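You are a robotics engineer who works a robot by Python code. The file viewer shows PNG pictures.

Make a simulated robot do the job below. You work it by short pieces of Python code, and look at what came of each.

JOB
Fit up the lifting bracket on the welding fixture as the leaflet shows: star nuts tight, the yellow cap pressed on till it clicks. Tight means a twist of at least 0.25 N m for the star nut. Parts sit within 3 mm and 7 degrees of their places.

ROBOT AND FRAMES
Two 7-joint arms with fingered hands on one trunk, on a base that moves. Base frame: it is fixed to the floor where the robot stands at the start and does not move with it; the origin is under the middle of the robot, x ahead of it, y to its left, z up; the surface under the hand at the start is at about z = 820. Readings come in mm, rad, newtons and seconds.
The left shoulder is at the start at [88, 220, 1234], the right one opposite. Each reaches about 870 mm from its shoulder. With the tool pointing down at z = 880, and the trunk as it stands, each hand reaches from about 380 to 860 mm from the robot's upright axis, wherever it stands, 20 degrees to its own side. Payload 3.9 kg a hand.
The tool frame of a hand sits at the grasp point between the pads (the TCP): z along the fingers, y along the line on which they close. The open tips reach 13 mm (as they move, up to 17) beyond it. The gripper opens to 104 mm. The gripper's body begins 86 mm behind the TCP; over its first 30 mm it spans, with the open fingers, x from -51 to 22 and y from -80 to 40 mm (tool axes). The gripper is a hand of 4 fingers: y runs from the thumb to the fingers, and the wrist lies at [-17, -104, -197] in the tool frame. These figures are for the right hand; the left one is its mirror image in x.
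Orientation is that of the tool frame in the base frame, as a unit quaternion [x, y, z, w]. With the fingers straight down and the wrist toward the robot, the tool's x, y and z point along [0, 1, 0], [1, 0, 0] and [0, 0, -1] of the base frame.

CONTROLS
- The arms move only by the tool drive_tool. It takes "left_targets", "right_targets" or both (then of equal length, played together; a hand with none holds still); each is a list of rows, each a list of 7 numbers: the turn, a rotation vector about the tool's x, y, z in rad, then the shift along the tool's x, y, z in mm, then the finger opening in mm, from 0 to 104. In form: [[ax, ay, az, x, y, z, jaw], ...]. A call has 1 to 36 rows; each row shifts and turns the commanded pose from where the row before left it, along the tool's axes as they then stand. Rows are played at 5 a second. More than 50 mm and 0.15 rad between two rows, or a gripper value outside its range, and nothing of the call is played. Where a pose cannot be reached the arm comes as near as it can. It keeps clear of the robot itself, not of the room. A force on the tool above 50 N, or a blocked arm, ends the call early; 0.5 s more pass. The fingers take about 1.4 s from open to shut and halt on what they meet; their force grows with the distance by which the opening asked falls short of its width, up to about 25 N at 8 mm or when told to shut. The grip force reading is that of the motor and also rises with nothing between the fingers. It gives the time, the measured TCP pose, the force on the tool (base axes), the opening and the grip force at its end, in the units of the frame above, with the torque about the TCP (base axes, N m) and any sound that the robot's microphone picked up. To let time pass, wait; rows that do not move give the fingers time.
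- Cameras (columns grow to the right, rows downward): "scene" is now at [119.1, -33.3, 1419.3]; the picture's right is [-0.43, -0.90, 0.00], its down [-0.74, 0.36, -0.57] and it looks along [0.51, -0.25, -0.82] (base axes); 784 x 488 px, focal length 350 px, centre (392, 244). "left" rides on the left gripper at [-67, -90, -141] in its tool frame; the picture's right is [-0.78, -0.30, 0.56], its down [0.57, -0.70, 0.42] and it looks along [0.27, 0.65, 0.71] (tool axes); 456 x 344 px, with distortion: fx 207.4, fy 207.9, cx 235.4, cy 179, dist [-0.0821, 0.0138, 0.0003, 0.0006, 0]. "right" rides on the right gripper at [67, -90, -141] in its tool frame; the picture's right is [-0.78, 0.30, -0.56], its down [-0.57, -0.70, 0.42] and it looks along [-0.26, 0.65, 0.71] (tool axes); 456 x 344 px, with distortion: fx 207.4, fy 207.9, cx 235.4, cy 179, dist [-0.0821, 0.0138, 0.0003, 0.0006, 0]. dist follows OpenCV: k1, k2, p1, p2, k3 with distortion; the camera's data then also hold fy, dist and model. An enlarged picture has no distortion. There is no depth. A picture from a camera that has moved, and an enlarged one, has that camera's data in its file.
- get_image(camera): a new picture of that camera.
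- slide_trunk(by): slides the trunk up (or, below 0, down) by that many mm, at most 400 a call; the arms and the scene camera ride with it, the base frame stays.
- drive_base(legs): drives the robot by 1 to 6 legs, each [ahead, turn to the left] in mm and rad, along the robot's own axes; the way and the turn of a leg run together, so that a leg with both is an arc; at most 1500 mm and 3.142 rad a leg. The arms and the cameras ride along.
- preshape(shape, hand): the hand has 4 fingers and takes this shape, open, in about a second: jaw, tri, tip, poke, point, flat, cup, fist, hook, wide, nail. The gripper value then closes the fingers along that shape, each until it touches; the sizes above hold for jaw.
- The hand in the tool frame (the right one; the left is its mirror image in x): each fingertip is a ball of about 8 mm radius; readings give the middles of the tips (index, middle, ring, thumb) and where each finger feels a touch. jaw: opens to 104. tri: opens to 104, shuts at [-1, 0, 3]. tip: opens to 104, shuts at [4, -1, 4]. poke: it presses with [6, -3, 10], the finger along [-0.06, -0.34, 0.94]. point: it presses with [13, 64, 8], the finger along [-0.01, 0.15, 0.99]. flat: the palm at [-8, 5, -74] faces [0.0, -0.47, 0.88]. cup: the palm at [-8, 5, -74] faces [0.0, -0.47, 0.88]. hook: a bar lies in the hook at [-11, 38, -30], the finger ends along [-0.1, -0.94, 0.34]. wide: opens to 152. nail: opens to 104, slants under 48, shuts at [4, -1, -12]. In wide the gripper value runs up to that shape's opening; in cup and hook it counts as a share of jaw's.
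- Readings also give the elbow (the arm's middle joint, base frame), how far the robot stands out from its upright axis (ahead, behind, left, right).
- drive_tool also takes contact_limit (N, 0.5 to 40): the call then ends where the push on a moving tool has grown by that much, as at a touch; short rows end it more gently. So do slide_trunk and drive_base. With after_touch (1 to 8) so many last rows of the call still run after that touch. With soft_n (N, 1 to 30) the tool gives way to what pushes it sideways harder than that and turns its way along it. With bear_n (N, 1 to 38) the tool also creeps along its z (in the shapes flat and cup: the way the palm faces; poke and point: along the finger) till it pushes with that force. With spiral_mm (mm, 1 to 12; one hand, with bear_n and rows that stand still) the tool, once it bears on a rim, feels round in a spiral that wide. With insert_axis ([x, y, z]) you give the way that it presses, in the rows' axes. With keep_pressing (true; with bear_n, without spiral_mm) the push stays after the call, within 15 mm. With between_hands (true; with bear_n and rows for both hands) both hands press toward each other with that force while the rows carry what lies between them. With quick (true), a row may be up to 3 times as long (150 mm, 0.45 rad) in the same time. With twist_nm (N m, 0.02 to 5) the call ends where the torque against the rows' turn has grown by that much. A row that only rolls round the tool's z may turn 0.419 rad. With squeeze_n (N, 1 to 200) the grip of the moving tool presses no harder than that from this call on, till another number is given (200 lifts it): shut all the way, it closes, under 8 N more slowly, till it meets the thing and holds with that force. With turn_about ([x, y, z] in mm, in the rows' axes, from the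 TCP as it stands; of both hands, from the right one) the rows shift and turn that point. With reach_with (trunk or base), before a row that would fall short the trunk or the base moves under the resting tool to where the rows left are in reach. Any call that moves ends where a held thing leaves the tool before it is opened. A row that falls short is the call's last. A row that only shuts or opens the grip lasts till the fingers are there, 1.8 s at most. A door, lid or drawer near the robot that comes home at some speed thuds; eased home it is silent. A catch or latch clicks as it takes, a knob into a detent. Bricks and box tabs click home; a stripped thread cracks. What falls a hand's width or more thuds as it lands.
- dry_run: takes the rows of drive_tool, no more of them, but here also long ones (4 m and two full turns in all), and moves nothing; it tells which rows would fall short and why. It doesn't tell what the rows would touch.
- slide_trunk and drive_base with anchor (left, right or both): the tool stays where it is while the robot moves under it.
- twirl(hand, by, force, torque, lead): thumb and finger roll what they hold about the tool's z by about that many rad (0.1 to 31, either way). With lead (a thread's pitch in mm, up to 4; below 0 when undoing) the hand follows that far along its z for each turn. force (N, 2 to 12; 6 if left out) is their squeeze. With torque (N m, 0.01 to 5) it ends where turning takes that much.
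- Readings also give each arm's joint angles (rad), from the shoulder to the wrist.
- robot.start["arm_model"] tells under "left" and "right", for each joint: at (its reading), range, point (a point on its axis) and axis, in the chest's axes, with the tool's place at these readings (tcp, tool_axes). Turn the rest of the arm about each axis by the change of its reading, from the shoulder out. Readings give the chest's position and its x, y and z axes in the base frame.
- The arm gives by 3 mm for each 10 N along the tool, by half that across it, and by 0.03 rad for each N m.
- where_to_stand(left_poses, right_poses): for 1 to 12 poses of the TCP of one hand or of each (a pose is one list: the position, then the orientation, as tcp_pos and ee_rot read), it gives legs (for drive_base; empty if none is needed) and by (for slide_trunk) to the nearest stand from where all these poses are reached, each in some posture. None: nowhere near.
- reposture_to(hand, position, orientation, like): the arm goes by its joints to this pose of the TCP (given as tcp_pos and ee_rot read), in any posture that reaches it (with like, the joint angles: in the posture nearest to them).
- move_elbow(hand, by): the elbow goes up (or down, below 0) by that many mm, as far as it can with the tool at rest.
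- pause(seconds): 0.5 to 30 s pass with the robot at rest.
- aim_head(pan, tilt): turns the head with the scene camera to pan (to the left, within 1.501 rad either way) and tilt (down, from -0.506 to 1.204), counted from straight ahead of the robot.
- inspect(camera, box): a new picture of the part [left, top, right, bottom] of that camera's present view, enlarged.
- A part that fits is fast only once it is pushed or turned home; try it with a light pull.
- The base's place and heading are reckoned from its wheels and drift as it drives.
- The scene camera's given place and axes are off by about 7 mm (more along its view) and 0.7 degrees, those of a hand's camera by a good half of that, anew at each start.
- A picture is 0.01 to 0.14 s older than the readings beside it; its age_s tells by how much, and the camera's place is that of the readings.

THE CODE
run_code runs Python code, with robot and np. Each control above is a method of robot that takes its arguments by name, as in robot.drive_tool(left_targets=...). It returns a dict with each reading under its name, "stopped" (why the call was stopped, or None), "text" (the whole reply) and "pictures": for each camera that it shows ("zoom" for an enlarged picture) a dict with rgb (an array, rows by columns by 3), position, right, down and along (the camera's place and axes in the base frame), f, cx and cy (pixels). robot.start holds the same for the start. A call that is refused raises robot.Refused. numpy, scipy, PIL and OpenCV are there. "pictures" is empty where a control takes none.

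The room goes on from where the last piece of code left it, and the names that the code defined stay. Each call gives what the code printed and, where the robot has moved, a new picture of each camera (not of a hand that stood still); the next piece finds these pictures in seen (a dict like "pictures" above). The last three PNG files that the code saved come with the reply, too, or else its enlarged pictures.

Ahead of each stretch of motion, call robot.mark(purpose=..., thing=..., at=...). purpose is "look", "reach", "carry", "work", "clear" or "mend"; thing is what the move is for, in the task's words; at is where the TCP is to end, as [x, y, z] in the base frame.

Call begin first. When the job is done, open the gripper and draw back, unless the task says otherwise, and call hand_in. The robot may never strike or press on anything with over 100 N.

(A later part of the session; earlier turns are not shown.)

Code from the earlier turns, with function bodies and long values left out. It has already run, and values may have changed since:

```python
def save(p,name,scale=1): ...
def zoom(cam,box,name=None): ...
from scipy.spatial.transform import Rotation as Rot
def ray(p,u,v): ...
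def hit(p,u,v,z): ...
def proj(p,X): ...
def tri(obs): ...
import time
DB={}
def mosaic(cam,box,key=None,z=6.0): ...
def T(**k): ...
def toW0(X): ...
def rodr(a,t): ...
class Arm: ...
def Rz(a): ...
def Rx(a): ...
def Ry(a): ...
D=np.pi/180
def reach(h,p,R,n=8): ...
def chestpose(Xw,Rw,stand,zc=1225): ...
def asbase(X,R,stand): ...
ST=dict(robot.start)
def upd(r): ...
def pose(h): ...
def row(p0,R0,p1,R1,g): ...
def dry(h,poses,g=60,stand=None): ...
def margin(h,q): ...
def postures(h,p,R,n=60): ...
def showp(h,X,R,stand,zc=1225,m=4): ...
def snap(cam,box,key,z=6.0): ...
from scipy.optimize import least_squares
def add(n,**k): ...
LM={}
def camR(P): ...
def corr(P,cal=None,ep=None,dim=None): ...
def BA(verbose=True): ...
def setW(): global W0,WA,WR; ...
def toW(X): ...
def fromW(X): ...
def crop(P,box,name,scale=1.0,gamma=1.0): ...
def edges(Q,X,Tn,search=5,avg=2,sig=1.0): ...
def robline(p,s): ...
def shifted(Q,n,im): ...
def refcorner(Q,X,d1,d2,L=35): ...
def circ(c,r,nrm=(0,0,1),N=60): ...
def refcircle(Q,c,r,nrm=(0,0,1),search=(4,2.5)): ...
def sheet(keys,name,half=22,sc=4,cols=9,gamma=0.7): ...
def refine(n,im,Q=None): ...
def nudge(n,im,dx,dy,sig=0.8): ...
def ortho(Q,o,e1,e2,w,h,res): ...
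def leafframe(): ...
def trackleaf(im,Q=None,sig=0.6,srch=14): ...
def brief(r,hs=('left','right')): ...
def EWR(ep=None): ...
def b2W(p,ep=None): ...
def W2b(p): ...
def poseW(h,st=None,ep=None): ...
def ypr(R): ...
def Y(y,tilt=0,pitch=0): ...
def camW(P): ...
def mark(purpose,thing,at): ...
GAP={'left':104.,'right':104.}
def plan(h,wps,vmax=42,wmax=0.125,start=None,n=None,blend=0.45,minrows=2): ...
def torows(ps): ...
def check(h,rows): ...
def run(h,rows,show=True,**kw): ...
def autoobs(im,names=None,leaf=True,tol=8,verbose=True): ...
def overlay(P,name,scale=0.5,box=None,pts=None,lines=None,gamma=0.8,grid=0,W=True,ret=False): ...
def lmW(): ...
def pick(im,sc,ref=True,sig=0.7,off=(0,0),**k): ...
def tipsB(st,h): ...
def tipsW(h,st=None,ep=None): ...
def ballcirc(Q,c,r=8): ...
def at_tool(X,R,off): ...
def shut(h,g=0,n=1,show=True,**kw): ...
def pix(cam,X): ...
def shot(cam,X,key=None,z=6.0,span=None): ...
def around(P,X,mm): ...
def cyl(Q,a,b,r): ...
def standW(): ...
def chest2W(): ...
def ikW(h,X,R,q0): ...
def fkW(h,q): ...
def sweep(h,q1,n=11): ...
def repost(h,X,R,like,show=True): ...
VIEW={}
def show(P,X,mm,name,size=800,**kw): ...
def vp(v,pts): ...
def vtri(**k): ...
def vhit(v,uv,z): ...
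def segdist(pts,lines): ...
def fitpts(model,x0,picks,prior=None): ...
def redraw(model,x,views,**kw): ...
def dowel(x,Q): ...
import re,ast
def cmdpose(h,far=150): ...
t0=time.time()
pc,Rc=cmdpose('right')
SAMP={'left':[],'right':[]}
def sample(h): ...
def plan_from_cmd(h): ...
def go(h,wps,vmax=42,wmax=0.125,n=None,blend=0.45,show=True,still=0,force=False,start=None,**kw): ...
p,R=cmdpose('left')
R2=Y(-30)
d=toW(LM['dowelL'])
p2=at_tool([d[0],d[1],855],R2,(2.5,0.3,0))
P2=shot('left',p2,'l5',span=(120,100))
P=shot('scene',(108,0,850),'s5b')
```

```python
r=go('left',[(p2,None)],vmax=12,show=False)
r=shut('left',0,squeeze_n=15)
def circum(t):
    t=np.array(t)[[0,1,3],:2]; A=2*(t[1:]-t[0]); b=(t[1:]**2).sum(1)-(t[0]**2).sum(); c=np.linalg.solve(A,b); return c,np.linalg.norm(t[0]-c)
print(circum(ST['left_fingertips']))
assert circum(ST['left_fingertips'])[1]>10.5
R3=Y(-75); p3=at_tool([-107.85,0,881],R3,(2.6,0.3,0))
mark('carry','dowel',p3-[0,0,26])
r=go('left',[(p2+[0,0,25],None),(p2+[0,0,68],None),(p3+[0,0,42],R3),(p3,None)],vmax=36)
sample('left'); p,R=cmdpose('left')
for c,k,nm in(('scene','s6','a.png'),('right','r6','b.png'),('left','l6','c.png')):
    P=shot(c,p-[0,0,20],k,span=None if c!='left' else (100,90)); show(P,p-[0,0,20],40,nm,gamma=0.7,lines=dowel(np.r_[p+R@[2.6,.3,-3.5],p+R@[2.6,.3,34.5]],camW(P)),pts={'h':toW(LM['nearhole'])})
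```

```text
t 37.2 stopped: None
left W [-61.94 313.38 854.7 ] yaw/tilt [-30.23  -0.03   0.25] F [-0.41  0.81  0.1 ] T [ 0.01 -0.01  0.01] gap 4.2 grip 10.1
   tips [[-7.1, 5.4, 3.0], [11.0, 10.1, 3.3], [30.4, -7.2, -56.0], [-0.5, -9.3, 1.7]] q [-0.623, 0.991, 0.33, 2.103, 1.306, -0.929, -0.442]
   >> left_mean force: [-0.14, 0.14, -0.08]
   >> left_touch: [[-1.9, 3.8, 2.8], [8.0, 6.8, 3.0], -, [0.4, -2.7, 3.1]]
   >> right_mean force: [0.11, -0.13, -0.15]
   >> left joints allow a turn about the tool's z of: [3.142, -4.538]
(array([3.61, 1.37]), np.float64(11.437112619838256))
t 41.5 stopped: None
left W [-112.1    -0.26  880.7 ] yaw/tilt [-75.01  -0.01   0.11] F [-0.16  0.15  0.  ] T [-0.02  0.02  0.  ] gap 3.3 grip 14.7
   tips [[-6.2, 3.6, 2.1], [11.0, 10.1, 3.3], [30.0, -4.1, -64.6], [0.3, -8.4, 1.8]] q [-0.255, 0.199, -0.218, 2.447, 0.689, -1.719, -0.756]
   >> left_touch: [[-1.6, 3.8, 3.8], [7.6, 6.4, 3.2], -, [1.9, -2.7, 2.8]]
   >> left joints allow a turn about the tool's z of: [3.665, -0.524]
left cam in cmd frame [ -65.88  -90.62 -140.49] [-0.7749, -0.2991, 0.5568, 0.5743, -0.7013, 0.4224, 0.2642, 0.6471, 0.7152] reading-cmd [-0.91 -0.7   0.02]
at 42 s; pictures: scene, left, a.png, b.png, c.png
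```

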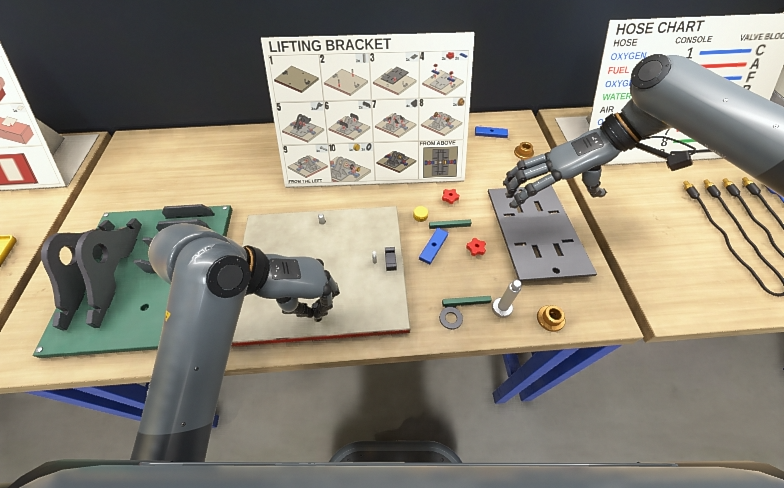

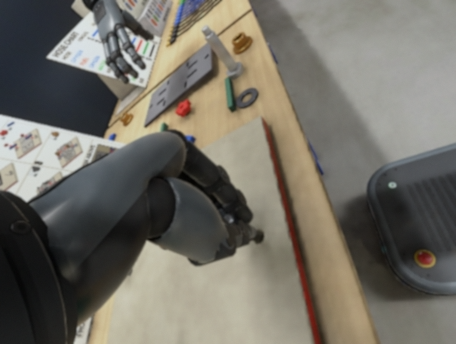

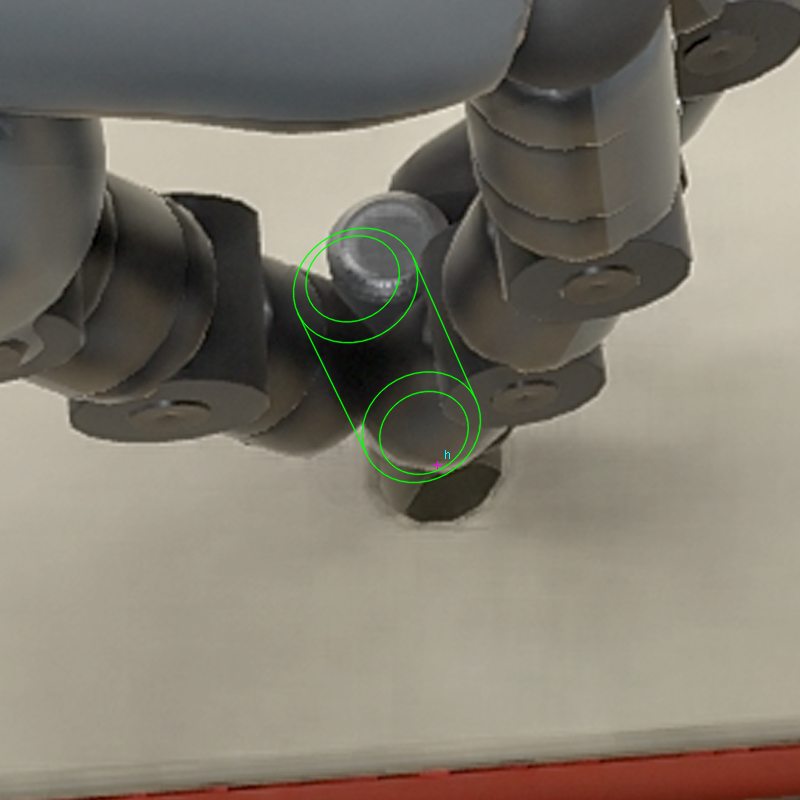

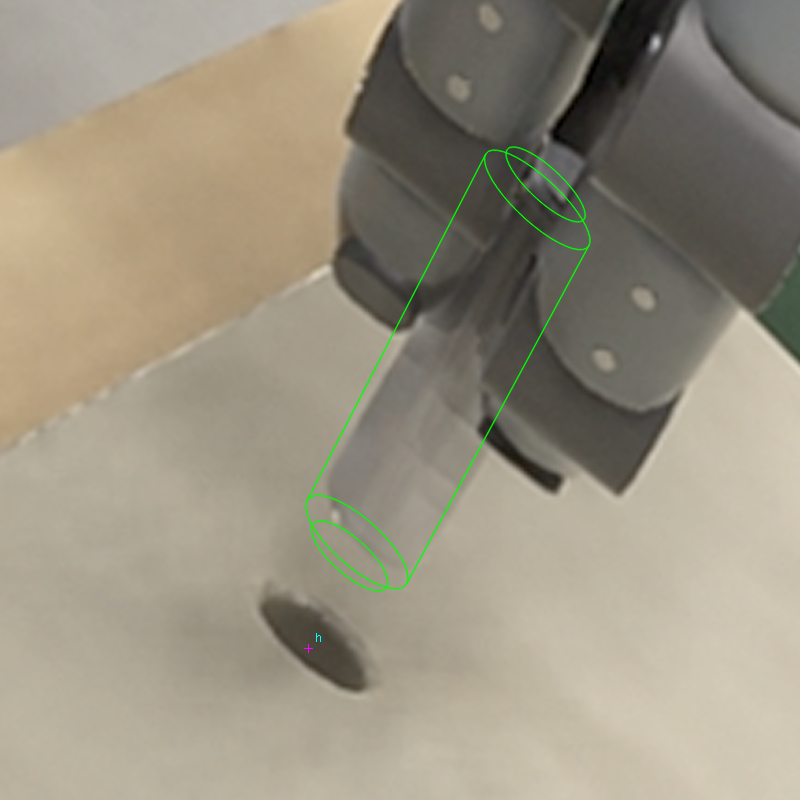

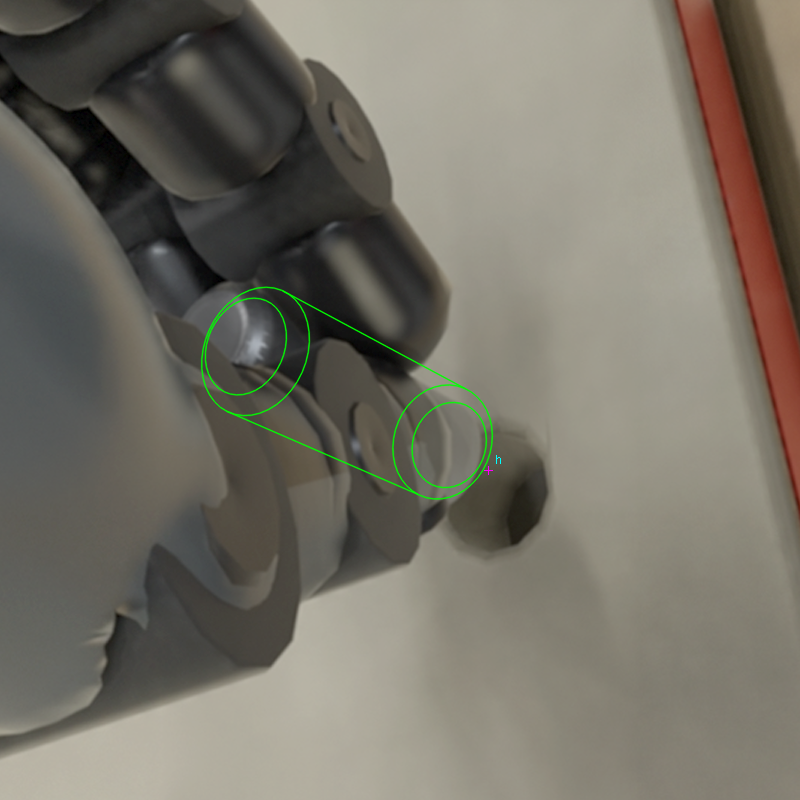

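```python
def reg(P,Xs,uvs,sig=0.7):
    """adjust this picture's pose so that W points Xs land on pixels uvs"""
    Xs=np.array(Xs,float).reshape(-1,3); uvs=np.array(uvs,float).reshape(-1,2)
    def f(d):
        P['dim']=d; return np.r_[((proj(camW(P),Xs)-uvs)/sig).ravel(),d/np.r_[.7,.7,.7,1.5,1.5,1.5]]
    d=least_squares(f,np.zeros(6),loss='soft_l1').x; P['dim']=d; return d
h=toW(LM['nearhole'])
for v,uv in dict(a=(440,462),b=(315,642),c=(497,489)).items():
    P,q=vp(v,uv); Q=camW(P); Q2=dict(Q); dd=q[0]-proj(Q,h); Q2['cx']+=dd[0];Q2['cy']+=dd[1]
    c,r_,e=refcircle(Q2,h,6.35); print(v,c-q[0],r_,e,(c-np.array(VIEW[v][1][:2]))*VIEW[v][2]); print(reg(P,h,c if v!='c' else q[0]))
for v in 'abc': P,b,sc=VIEW[v]; overlay(P,v+'.png',sc,b,gamma=1.3 if v!='a' else 0.8,lines=[circ(h,6.35)[0]])
```

```text
a [1.24 1.96] 5.953929435439986 0.43458718186662937 [443.52 467.55]
[-0.19 -0.09 -0.02  0.24 -0.57  0.17]
b [-0.18  0.33] 6.075034680344413 0.253692013555733 [314.35 643.23]
[-0.23  0.13  0.07 -0.42 -0.49 -0.38]
c [-1.21  1.64] 6.371126258311051 0.36800407767835075 [495.19 491.46]
[-0.77 -1.78  0.26  0.76 -0.54  0.07]
at 42 s; pictures: a.png, b.png, c.png
```

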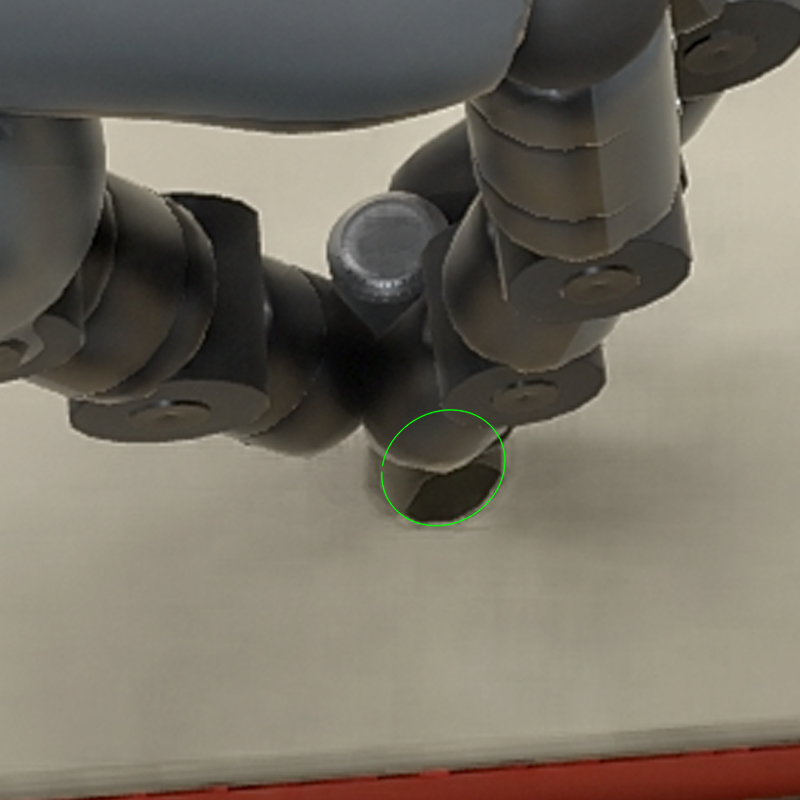

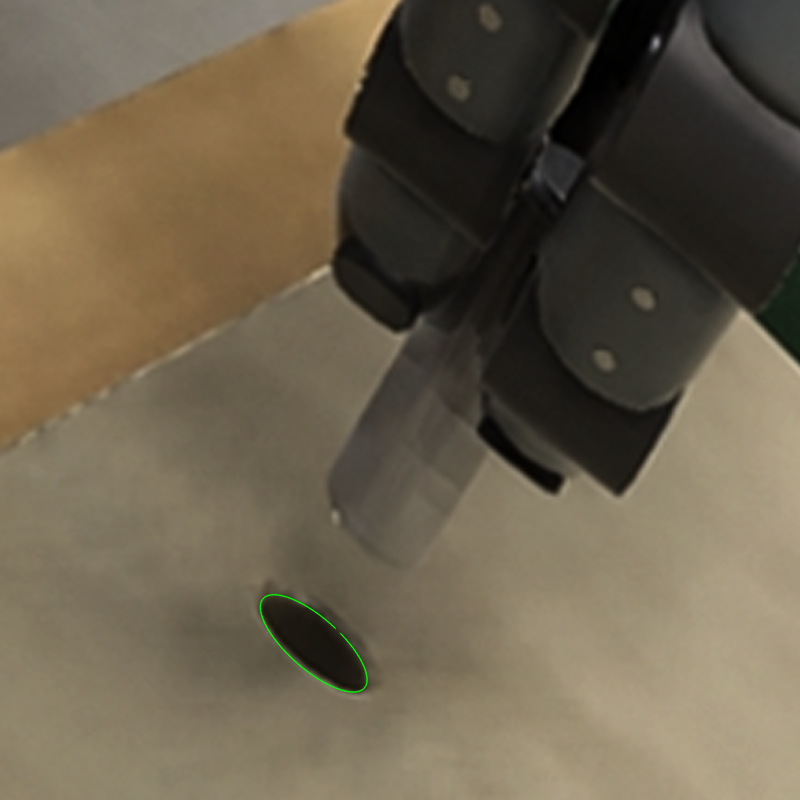

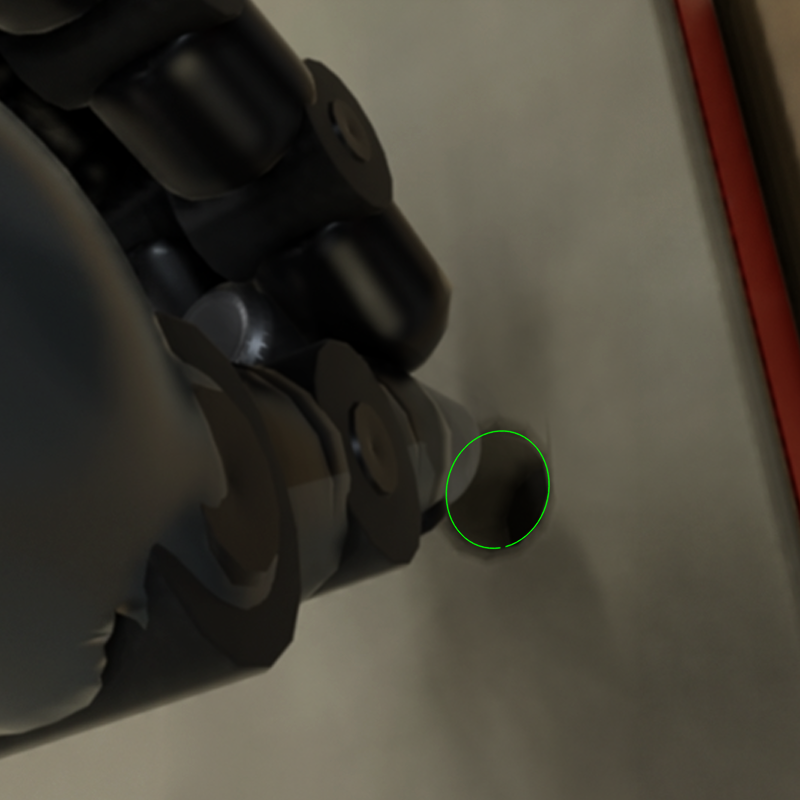

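```python
x0=np.r_[p+R@[4.3,2,-5],p+R@[3.6,1,33]]
x=fitpts(dowel,x0,dict(a=[(327,245),(340,210),(385,191),(425,200),(447,225),(335,275)],
 b=[(410,335),(372,400),(336,460),(329,490),(345,538),(395,566),(422,555),(452,505),(482,452)],c=[(187,315),(205,292),(235,282),(420,380),(455,398),(479,435),(474,475),(455,498)]),prior=lambda x:(np.linalg.norm(x[:3]-x[3:])-38.3)*3)
ax=(x[:3]-x[3:])/np.linalg.norm(x[:3]-x[3:]); print(x,ax,'tool',R.T@(x[:3]-p),R.T@(x[3:]-p)); redraw(dowel,x,'abc')
```

```text
rms px 0.84
[-105.27   -3.35  886.75 -108.38   -0.33  848.68] [ 0.08 -0.08  0.99] tool [ 4.89  4.08 -6.01] [ 2.65  0.28 32.04]
at 42 s; pictures: a.png, b.png, c.png
```

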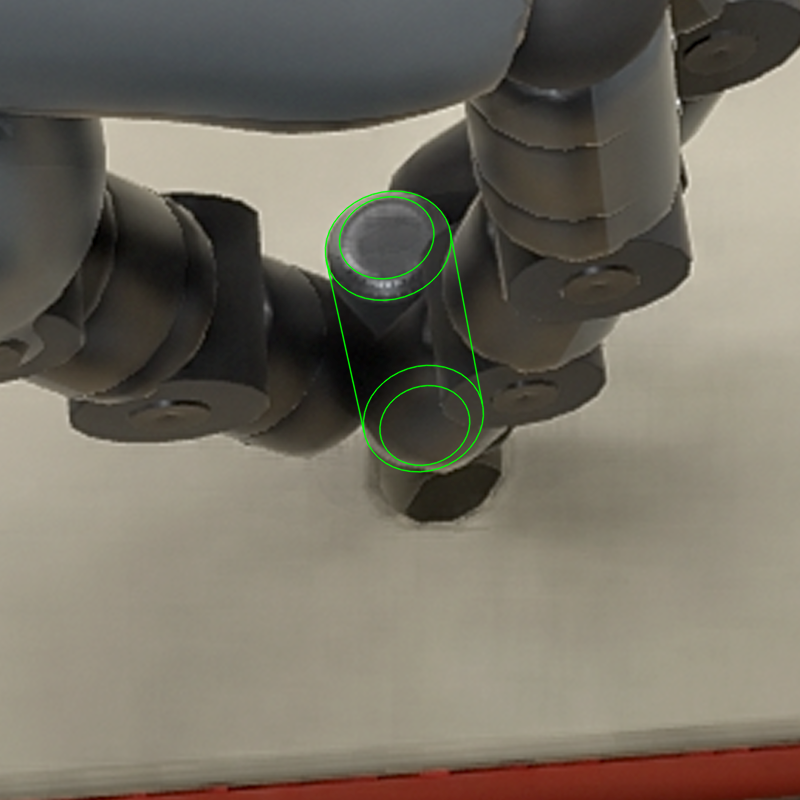

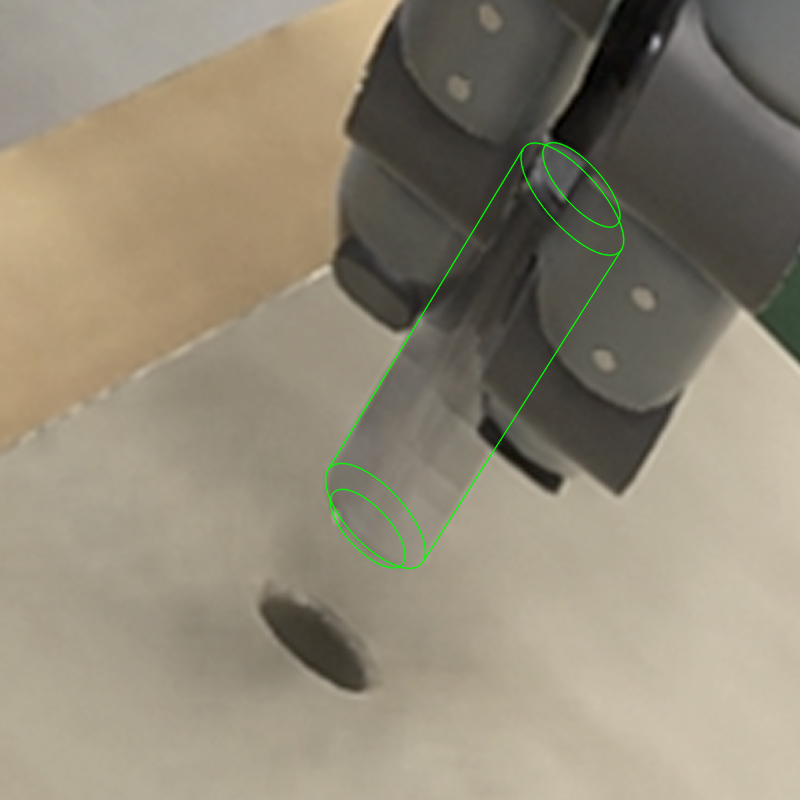

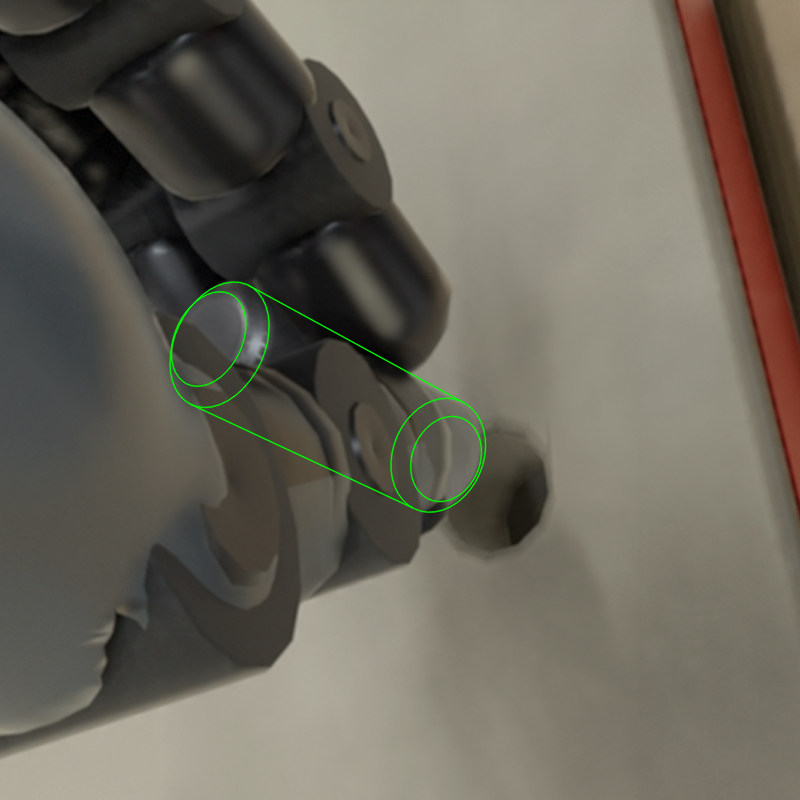

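```python
def align(a,b):
    a=np.array(a,float)/np.linalg.norm(a); b=np.array(b,float)/np.linalg.norm(b); c=np.cross(a,b); s=np.linalg.norm(c)
    return np.eye(3) if s<1e-9 else rodr(c/s,np.arctan2(s,a@b))
def movepart(p,R,X,dR,Xt): return np.array(Xt,float)-dR@(np.array(X,float)-p),dR@R
dR=align(ax,[0,0,1]); pn,Rn=movepart(p,R,x[3:],dR,[h[0],h[1],842])
r=go('left',[(pn,Rn)],vmax=5,wmax=0.05,show=False)
r=go('left',[(pn-[0,0,25],None)],vmax=4,contact_limit=5)
print(cmdpose('left')[0],pn)
```

```text
t 45.2 stopped: stopped in row 9 (left hand): the force on the tool changed by as much as was asked; the commanded pose now lies on the row's line, as far along as the tool got
left W [-114.28    1.81  854.1 ] yaw/tilt [-75.08   3.61  -5.44] F [ 0.61 -0.2   0.4 ] T [-0.01 -0.   -0.01] gap 2.5 grip 14.9
   tips [[-6.6, 3.8, 2.8], [11.0, 10.1, 3.3], [30.0, -4.1, -64.6], [0.3, -8.4, 1.8]] q [-0.377, 0.222, -0.199, 2.431, 0.742, -1.529, -0.899]
   >> left_touch: [[-3.0, 3.6, 3.1], [7.8, 8.1, 2.4], -, [2.2, -2.5, 2.6]]
   >> left joints allow a turn about the tool's z of: [4.014, -0.698]
   >> stopped in row 9 (left hand): the force on the tool changed by as much as was asked; the commanded pose now lies on the row's line, as far along as the tool got
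[-113.61    1.89  852.88] [-113.11    2.16  873.65]
at 45 s; pictures: scene, left
```

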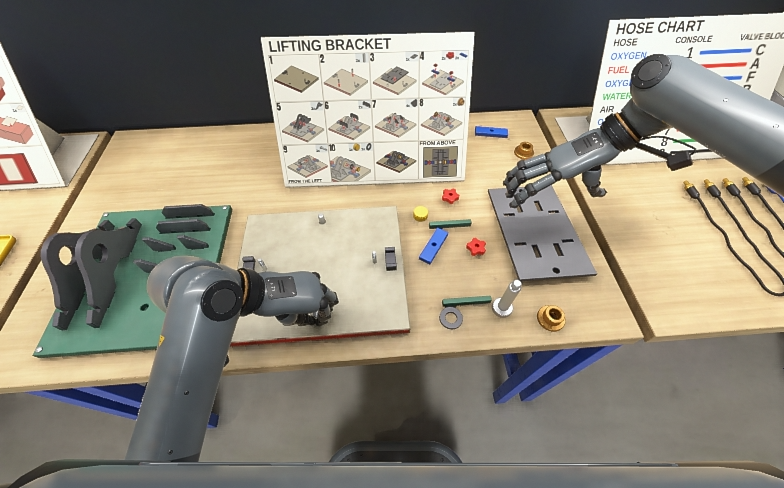

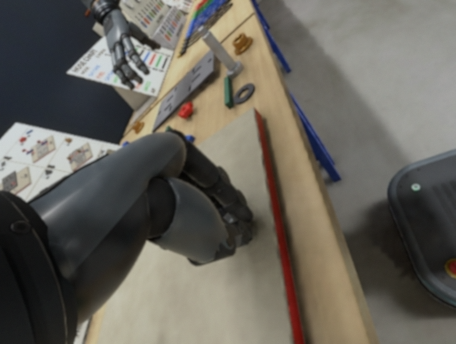

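```python
mark('clear','dowel',(0,255,940))
r=shut('left',26,show=False)
p,R=cmdpose('left')
r=go('left',[(p+[0,0,75],None),((0,255,940),Y(-90),34)],vmax=40)
snap('left',[140,0,456,260],'l7'); snap('scene',[225,180,420,345],'s7')
overlay(DB['l7'],'a.png',0.6,pts=lmW()); overlay(DB['s7'],'b.png',0.9,lines=sum([cyl(camW(DB['s7']),(u,0,837.4),(u,0,857),6) for u in(107.85,-107.85)],[]))
```

```text
Traceback (most recent call last):
  File "code43", line 5, in <module>
    r=go('left',[(p+[0,0,75],None),((0,255,940),Y(-90),34)],vmax=40)
  File "code38", line 12, in go
    if not ok and not force: raise RuntimeError('NOT MOVED: '+t)
                             ^^^^^^^^^^^^^^^^^^^^^^^^^^^^^^^^^^^
RuntimeError: NOT MOVED: left hand would fall short: row 3 (row 3: the arm would meet the robot's body; short by 9.0 mm and 0.0 rad; another posture of the arm reaches the last pose; with reach_with the robot looks for a place from which the rows are in reach)
left fingertips at the last pose, as now bent (base frame): [[557.0, -5.0, 936.0], [575.0, -12.0, 936.0], [603.0, 7.0, 995.0], [582.0, 36.0, 938.0]]
at 47 s; pictures: scene, left
```

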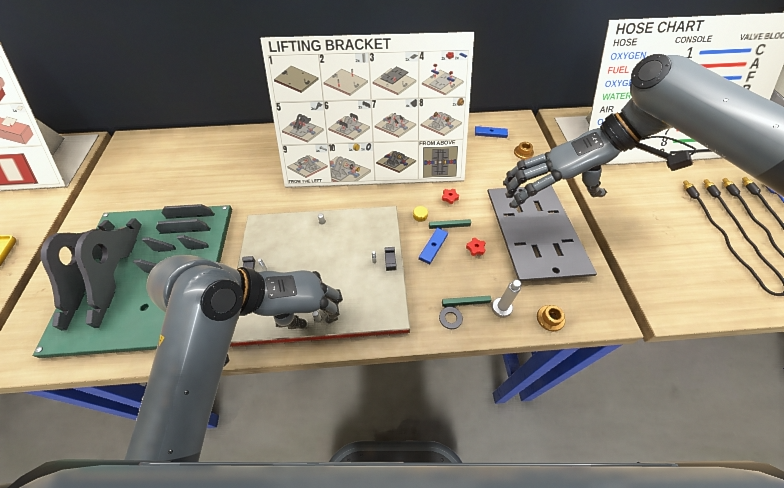

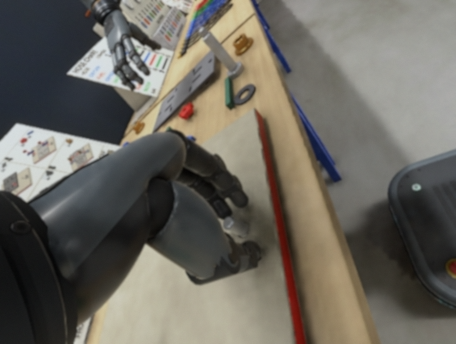

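```python
p,R=cmdpose('left')
wps=[(p+[0,0,28],None),(p+[55,25,60],Y(-78)),((0,255,940),Y(-90),34)]
print(check('left',torows(plan('left',wps,40,start=(p,R))))[1][:300])
r=go('left',wps,vmax=40)
snap('left',[140,0,456,260],'l7'); snap('scene',[225,180,420,345],'s7')
overlay(DB['l7'],'a.png',0.6,pts=lmW()); overlay(DB['s7'],'b.png',0.9,lines=sum([cyl(camW(DB['s7']),(u,0,837.4),(u,0,857),6) for u in(107.85,-107.85)],[]))
```

```text
every row is in reach
left fingertips at the last pose, as now bent (base frame): [[556.0, -5.0, 936.0], [575.0, -12.0, 936.0], [603.0, 7.0, 995.0], [581.0, 36.0, 938.0]]
t 49.4 stopped: None
left W [  1.57 255.73 939.7 ] yaw/tilt [-90.12  -0.23  -0.04] F [-0.24  0.34 -0.3 ] T [-0.05 -0.01  0.  ] gap 32.7 grip 0.0
   tips [[-8.5, 23.9, 4.0], [10.9, 24.1, 3.8], [30.2, -7.1, -54.6], [-0.4, -24.7, 3.0]] q [0.079, 0.981, 0.194, 1.778, 1.665, -1.752, -1.222]
   >> left joints allow a turn about the tool's z of: [2.094, -2.793]
at 49 s; pictures: scene, left, a.png, b.png
```

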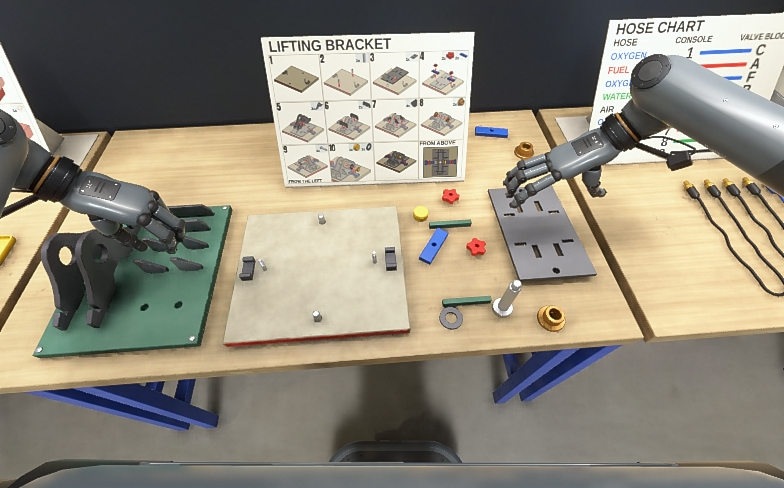

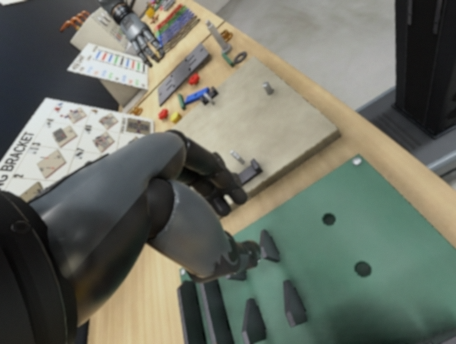

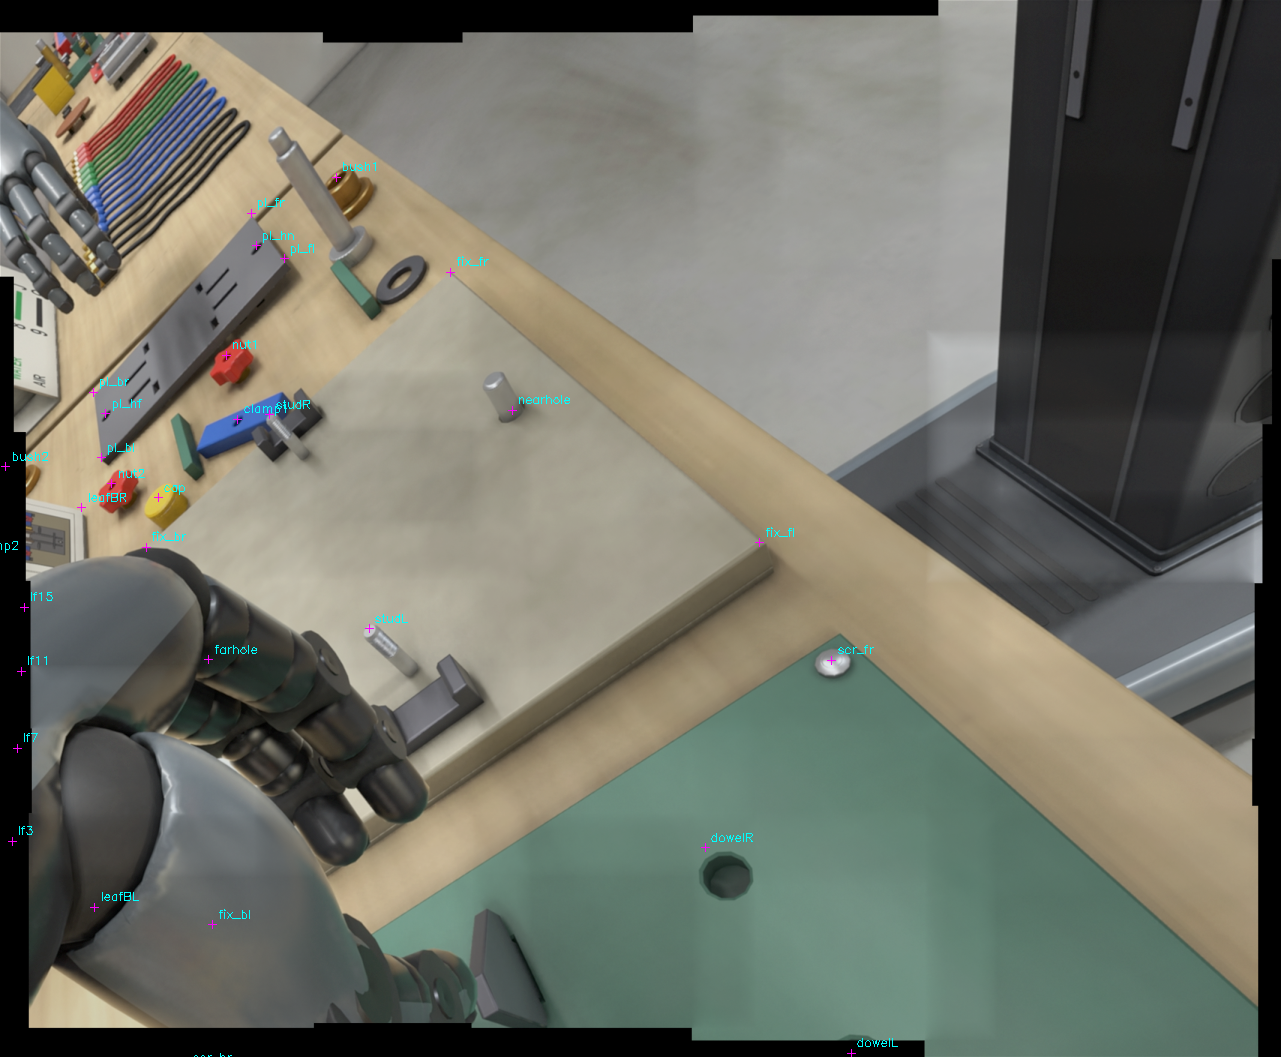

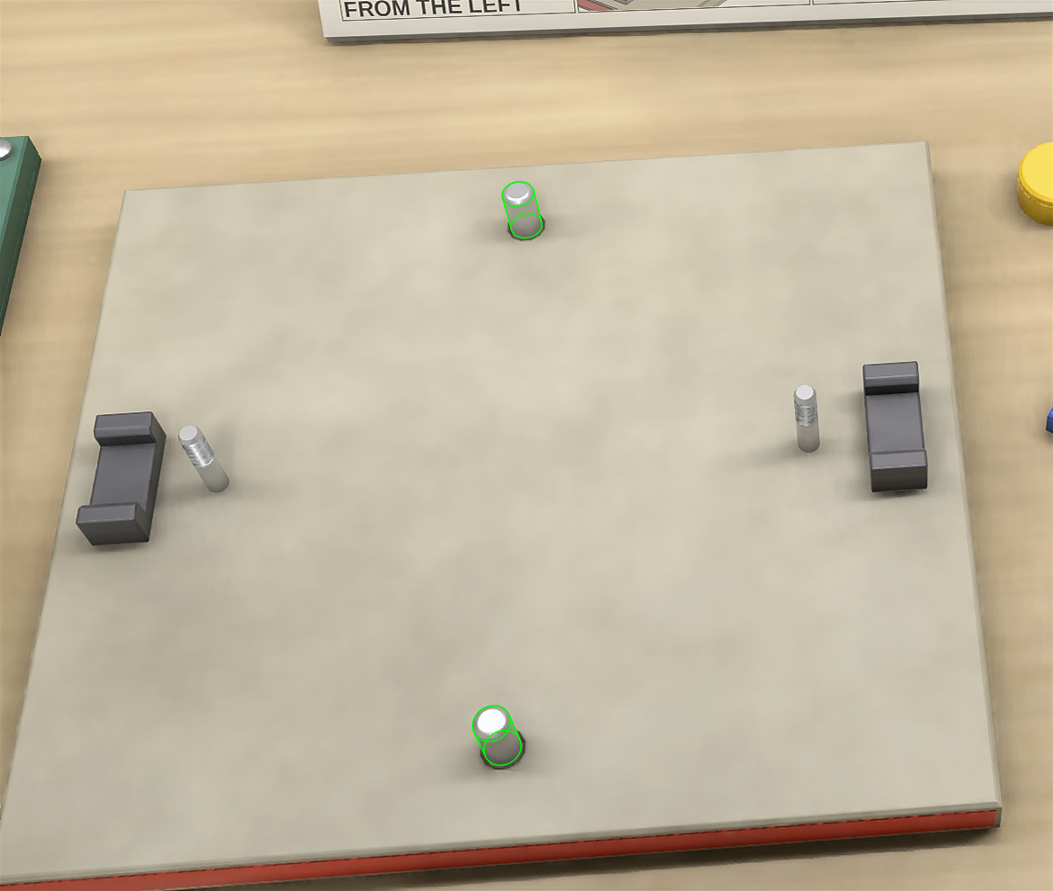

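```python
Rg=Y(90.14,4.5); pc_=np.array([62.05,-448.62,829.0])
pg=at_tool(pc_,Rg,(-3,-0.6,-13.5)); print(pg)
mark('reach','base plate',pg)
r=go('right',[(pg+[0,0,19],Rg,152)],vmax=30); sample('right')
snap('scene',[485,180,615,270],'s8'); snap('right',[170,100,310,344],'r8')
def platemodel(c,R,holes=True):
    c=np.array(c,float); out=[]
    for z in(0,-6): out.append(c+np.array([[122,75,z],[122,-75,z],[-122,-75,z],[-122,75,z],[122,75,z]])@R.T)
    for u in(108,-108):
        X=circ(np.array([u,0,0.]),7.15)[0]; out.append(c+np.r_[X,X[:1]]@R.T)
    return out
PR=Rz(0.14*D)@Ry(2.9*D); PC=np.array([62.2,-448.65,831.5])
pc,Rc=cmdpose('right'); tips=pc+np.array(ST['right_fingertips'])@Rc.T; print(tips)
P=DB['s8']; overlay(P,'a.png',1.6,lines=platemodel(PC,PR)+[ballcirc(camW(P),c) for c in tips],gamma=0.6)
P=DB['r8']; overlay(P,'b.png',0.8,lines=platemodel(PC,PR)+[ballcirc(camW(P),c) for c in tips],gamma=0.6)
```

```text
[  58.   -448.03  815.78]
t 50.8 stopped: None
right W [  57.71 -449.43  833.7 ] yaw/tilt [90.08  4.54  0.01] F [ 0.38 -0.71 -0.3 ] T [-0.   -0.02  0.01] gap 151.5 grip 0.1
   tips [[14.4, 83.0, -13.5], [-11.2, 83.9, -12.8], [-37.1, 83.1, -16.5], [0.1, -84.4, -14.2]] q [0.826, 1.005, -0.922, 1.216, 1.976, -1.342, -1.456]
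   >> right joints allow a turn about the tool's z of: [4.014, -1.745]
right cam in cmd frame [  67.52  -92.1  -140.76] [-0.7749, 0.2981, -0.5574, -0.5741, -0.7008, 0.4233, -0.2644, 0.6481, 0.7142] reading-cmd [ 0.29 -1.25  1.06]
[[  44.59 -365.21  849.31]
 [  70.05 -364.25  846.59]
 [  96.17 -364.98  848.24]
 [  59.31 -532.57  848.92]]
at 51 s; pictures: scene, right, a.png, b.png
```

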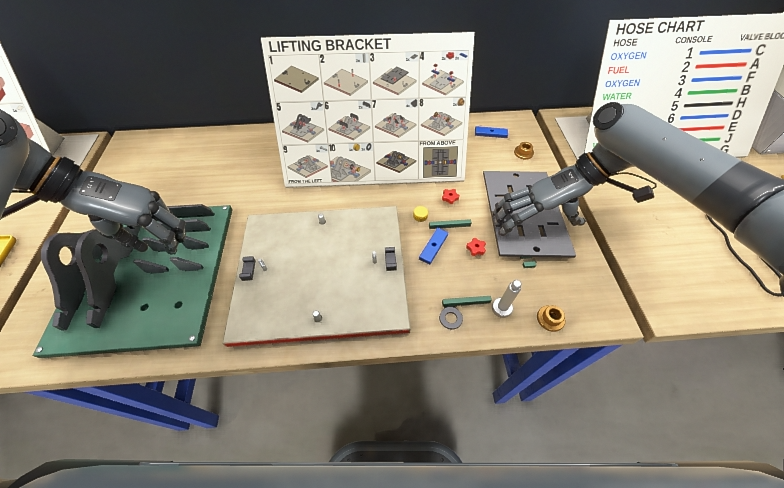

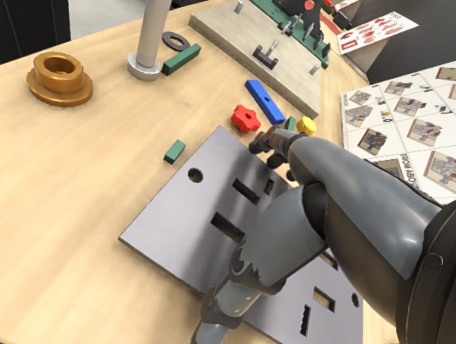

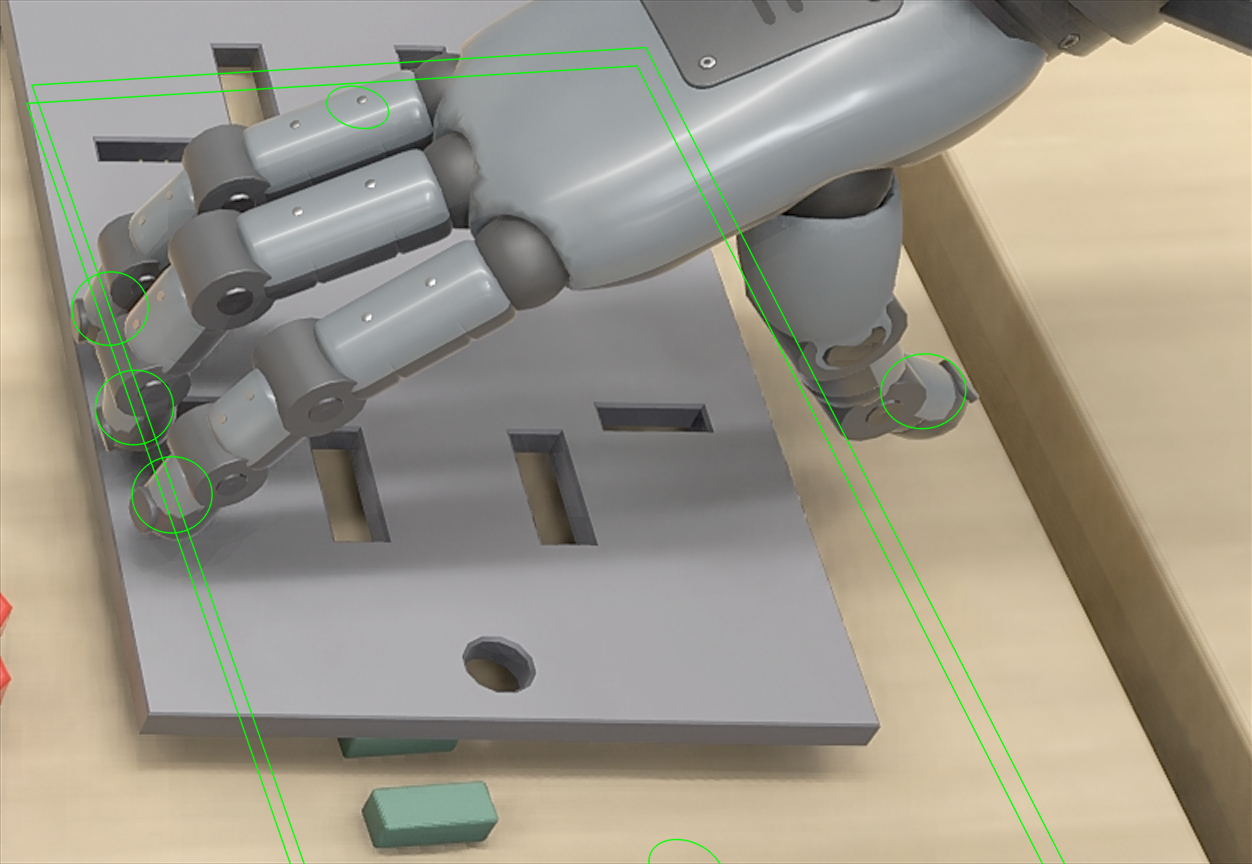

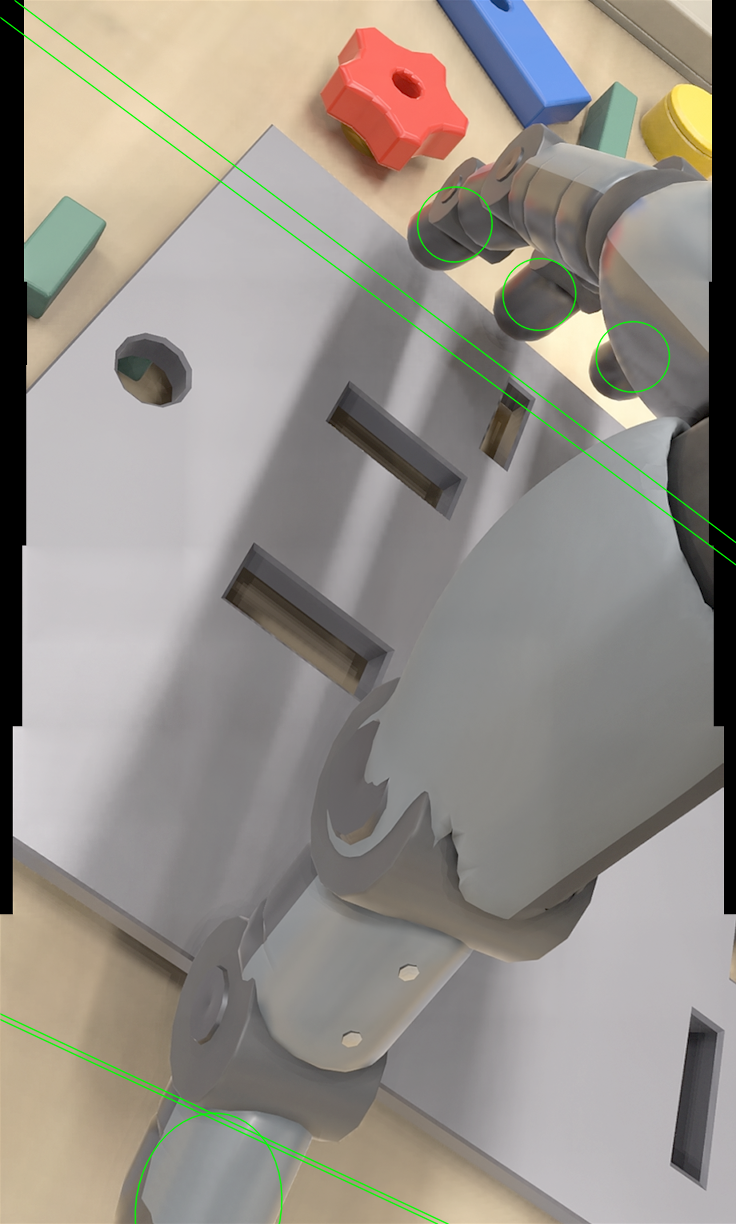

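```python
snap('scene',[470,115,615,280],'s8'); snap('right',[100,100,380,344],'r8'); shot('left',(100,-440,830),'l8',span=(110,90))
overlay(DB['s8'],'a.png',1.2,gamma=0.8); overlay(DB['r8'],'b.png',0.7,gamma=0.8); overlay(DB['l8'],'c.png',1.3,gamma=0.7)
VIEW['a']=(DB['s8'],(0,0),1.2);VIEW['b']=(DB['r8'],(0,0),0.7);VIEW['c']=(DB['l8'],(0,0),1.3)
```

```text
at 51 s; pictures: a.png, b.png, c.png
```

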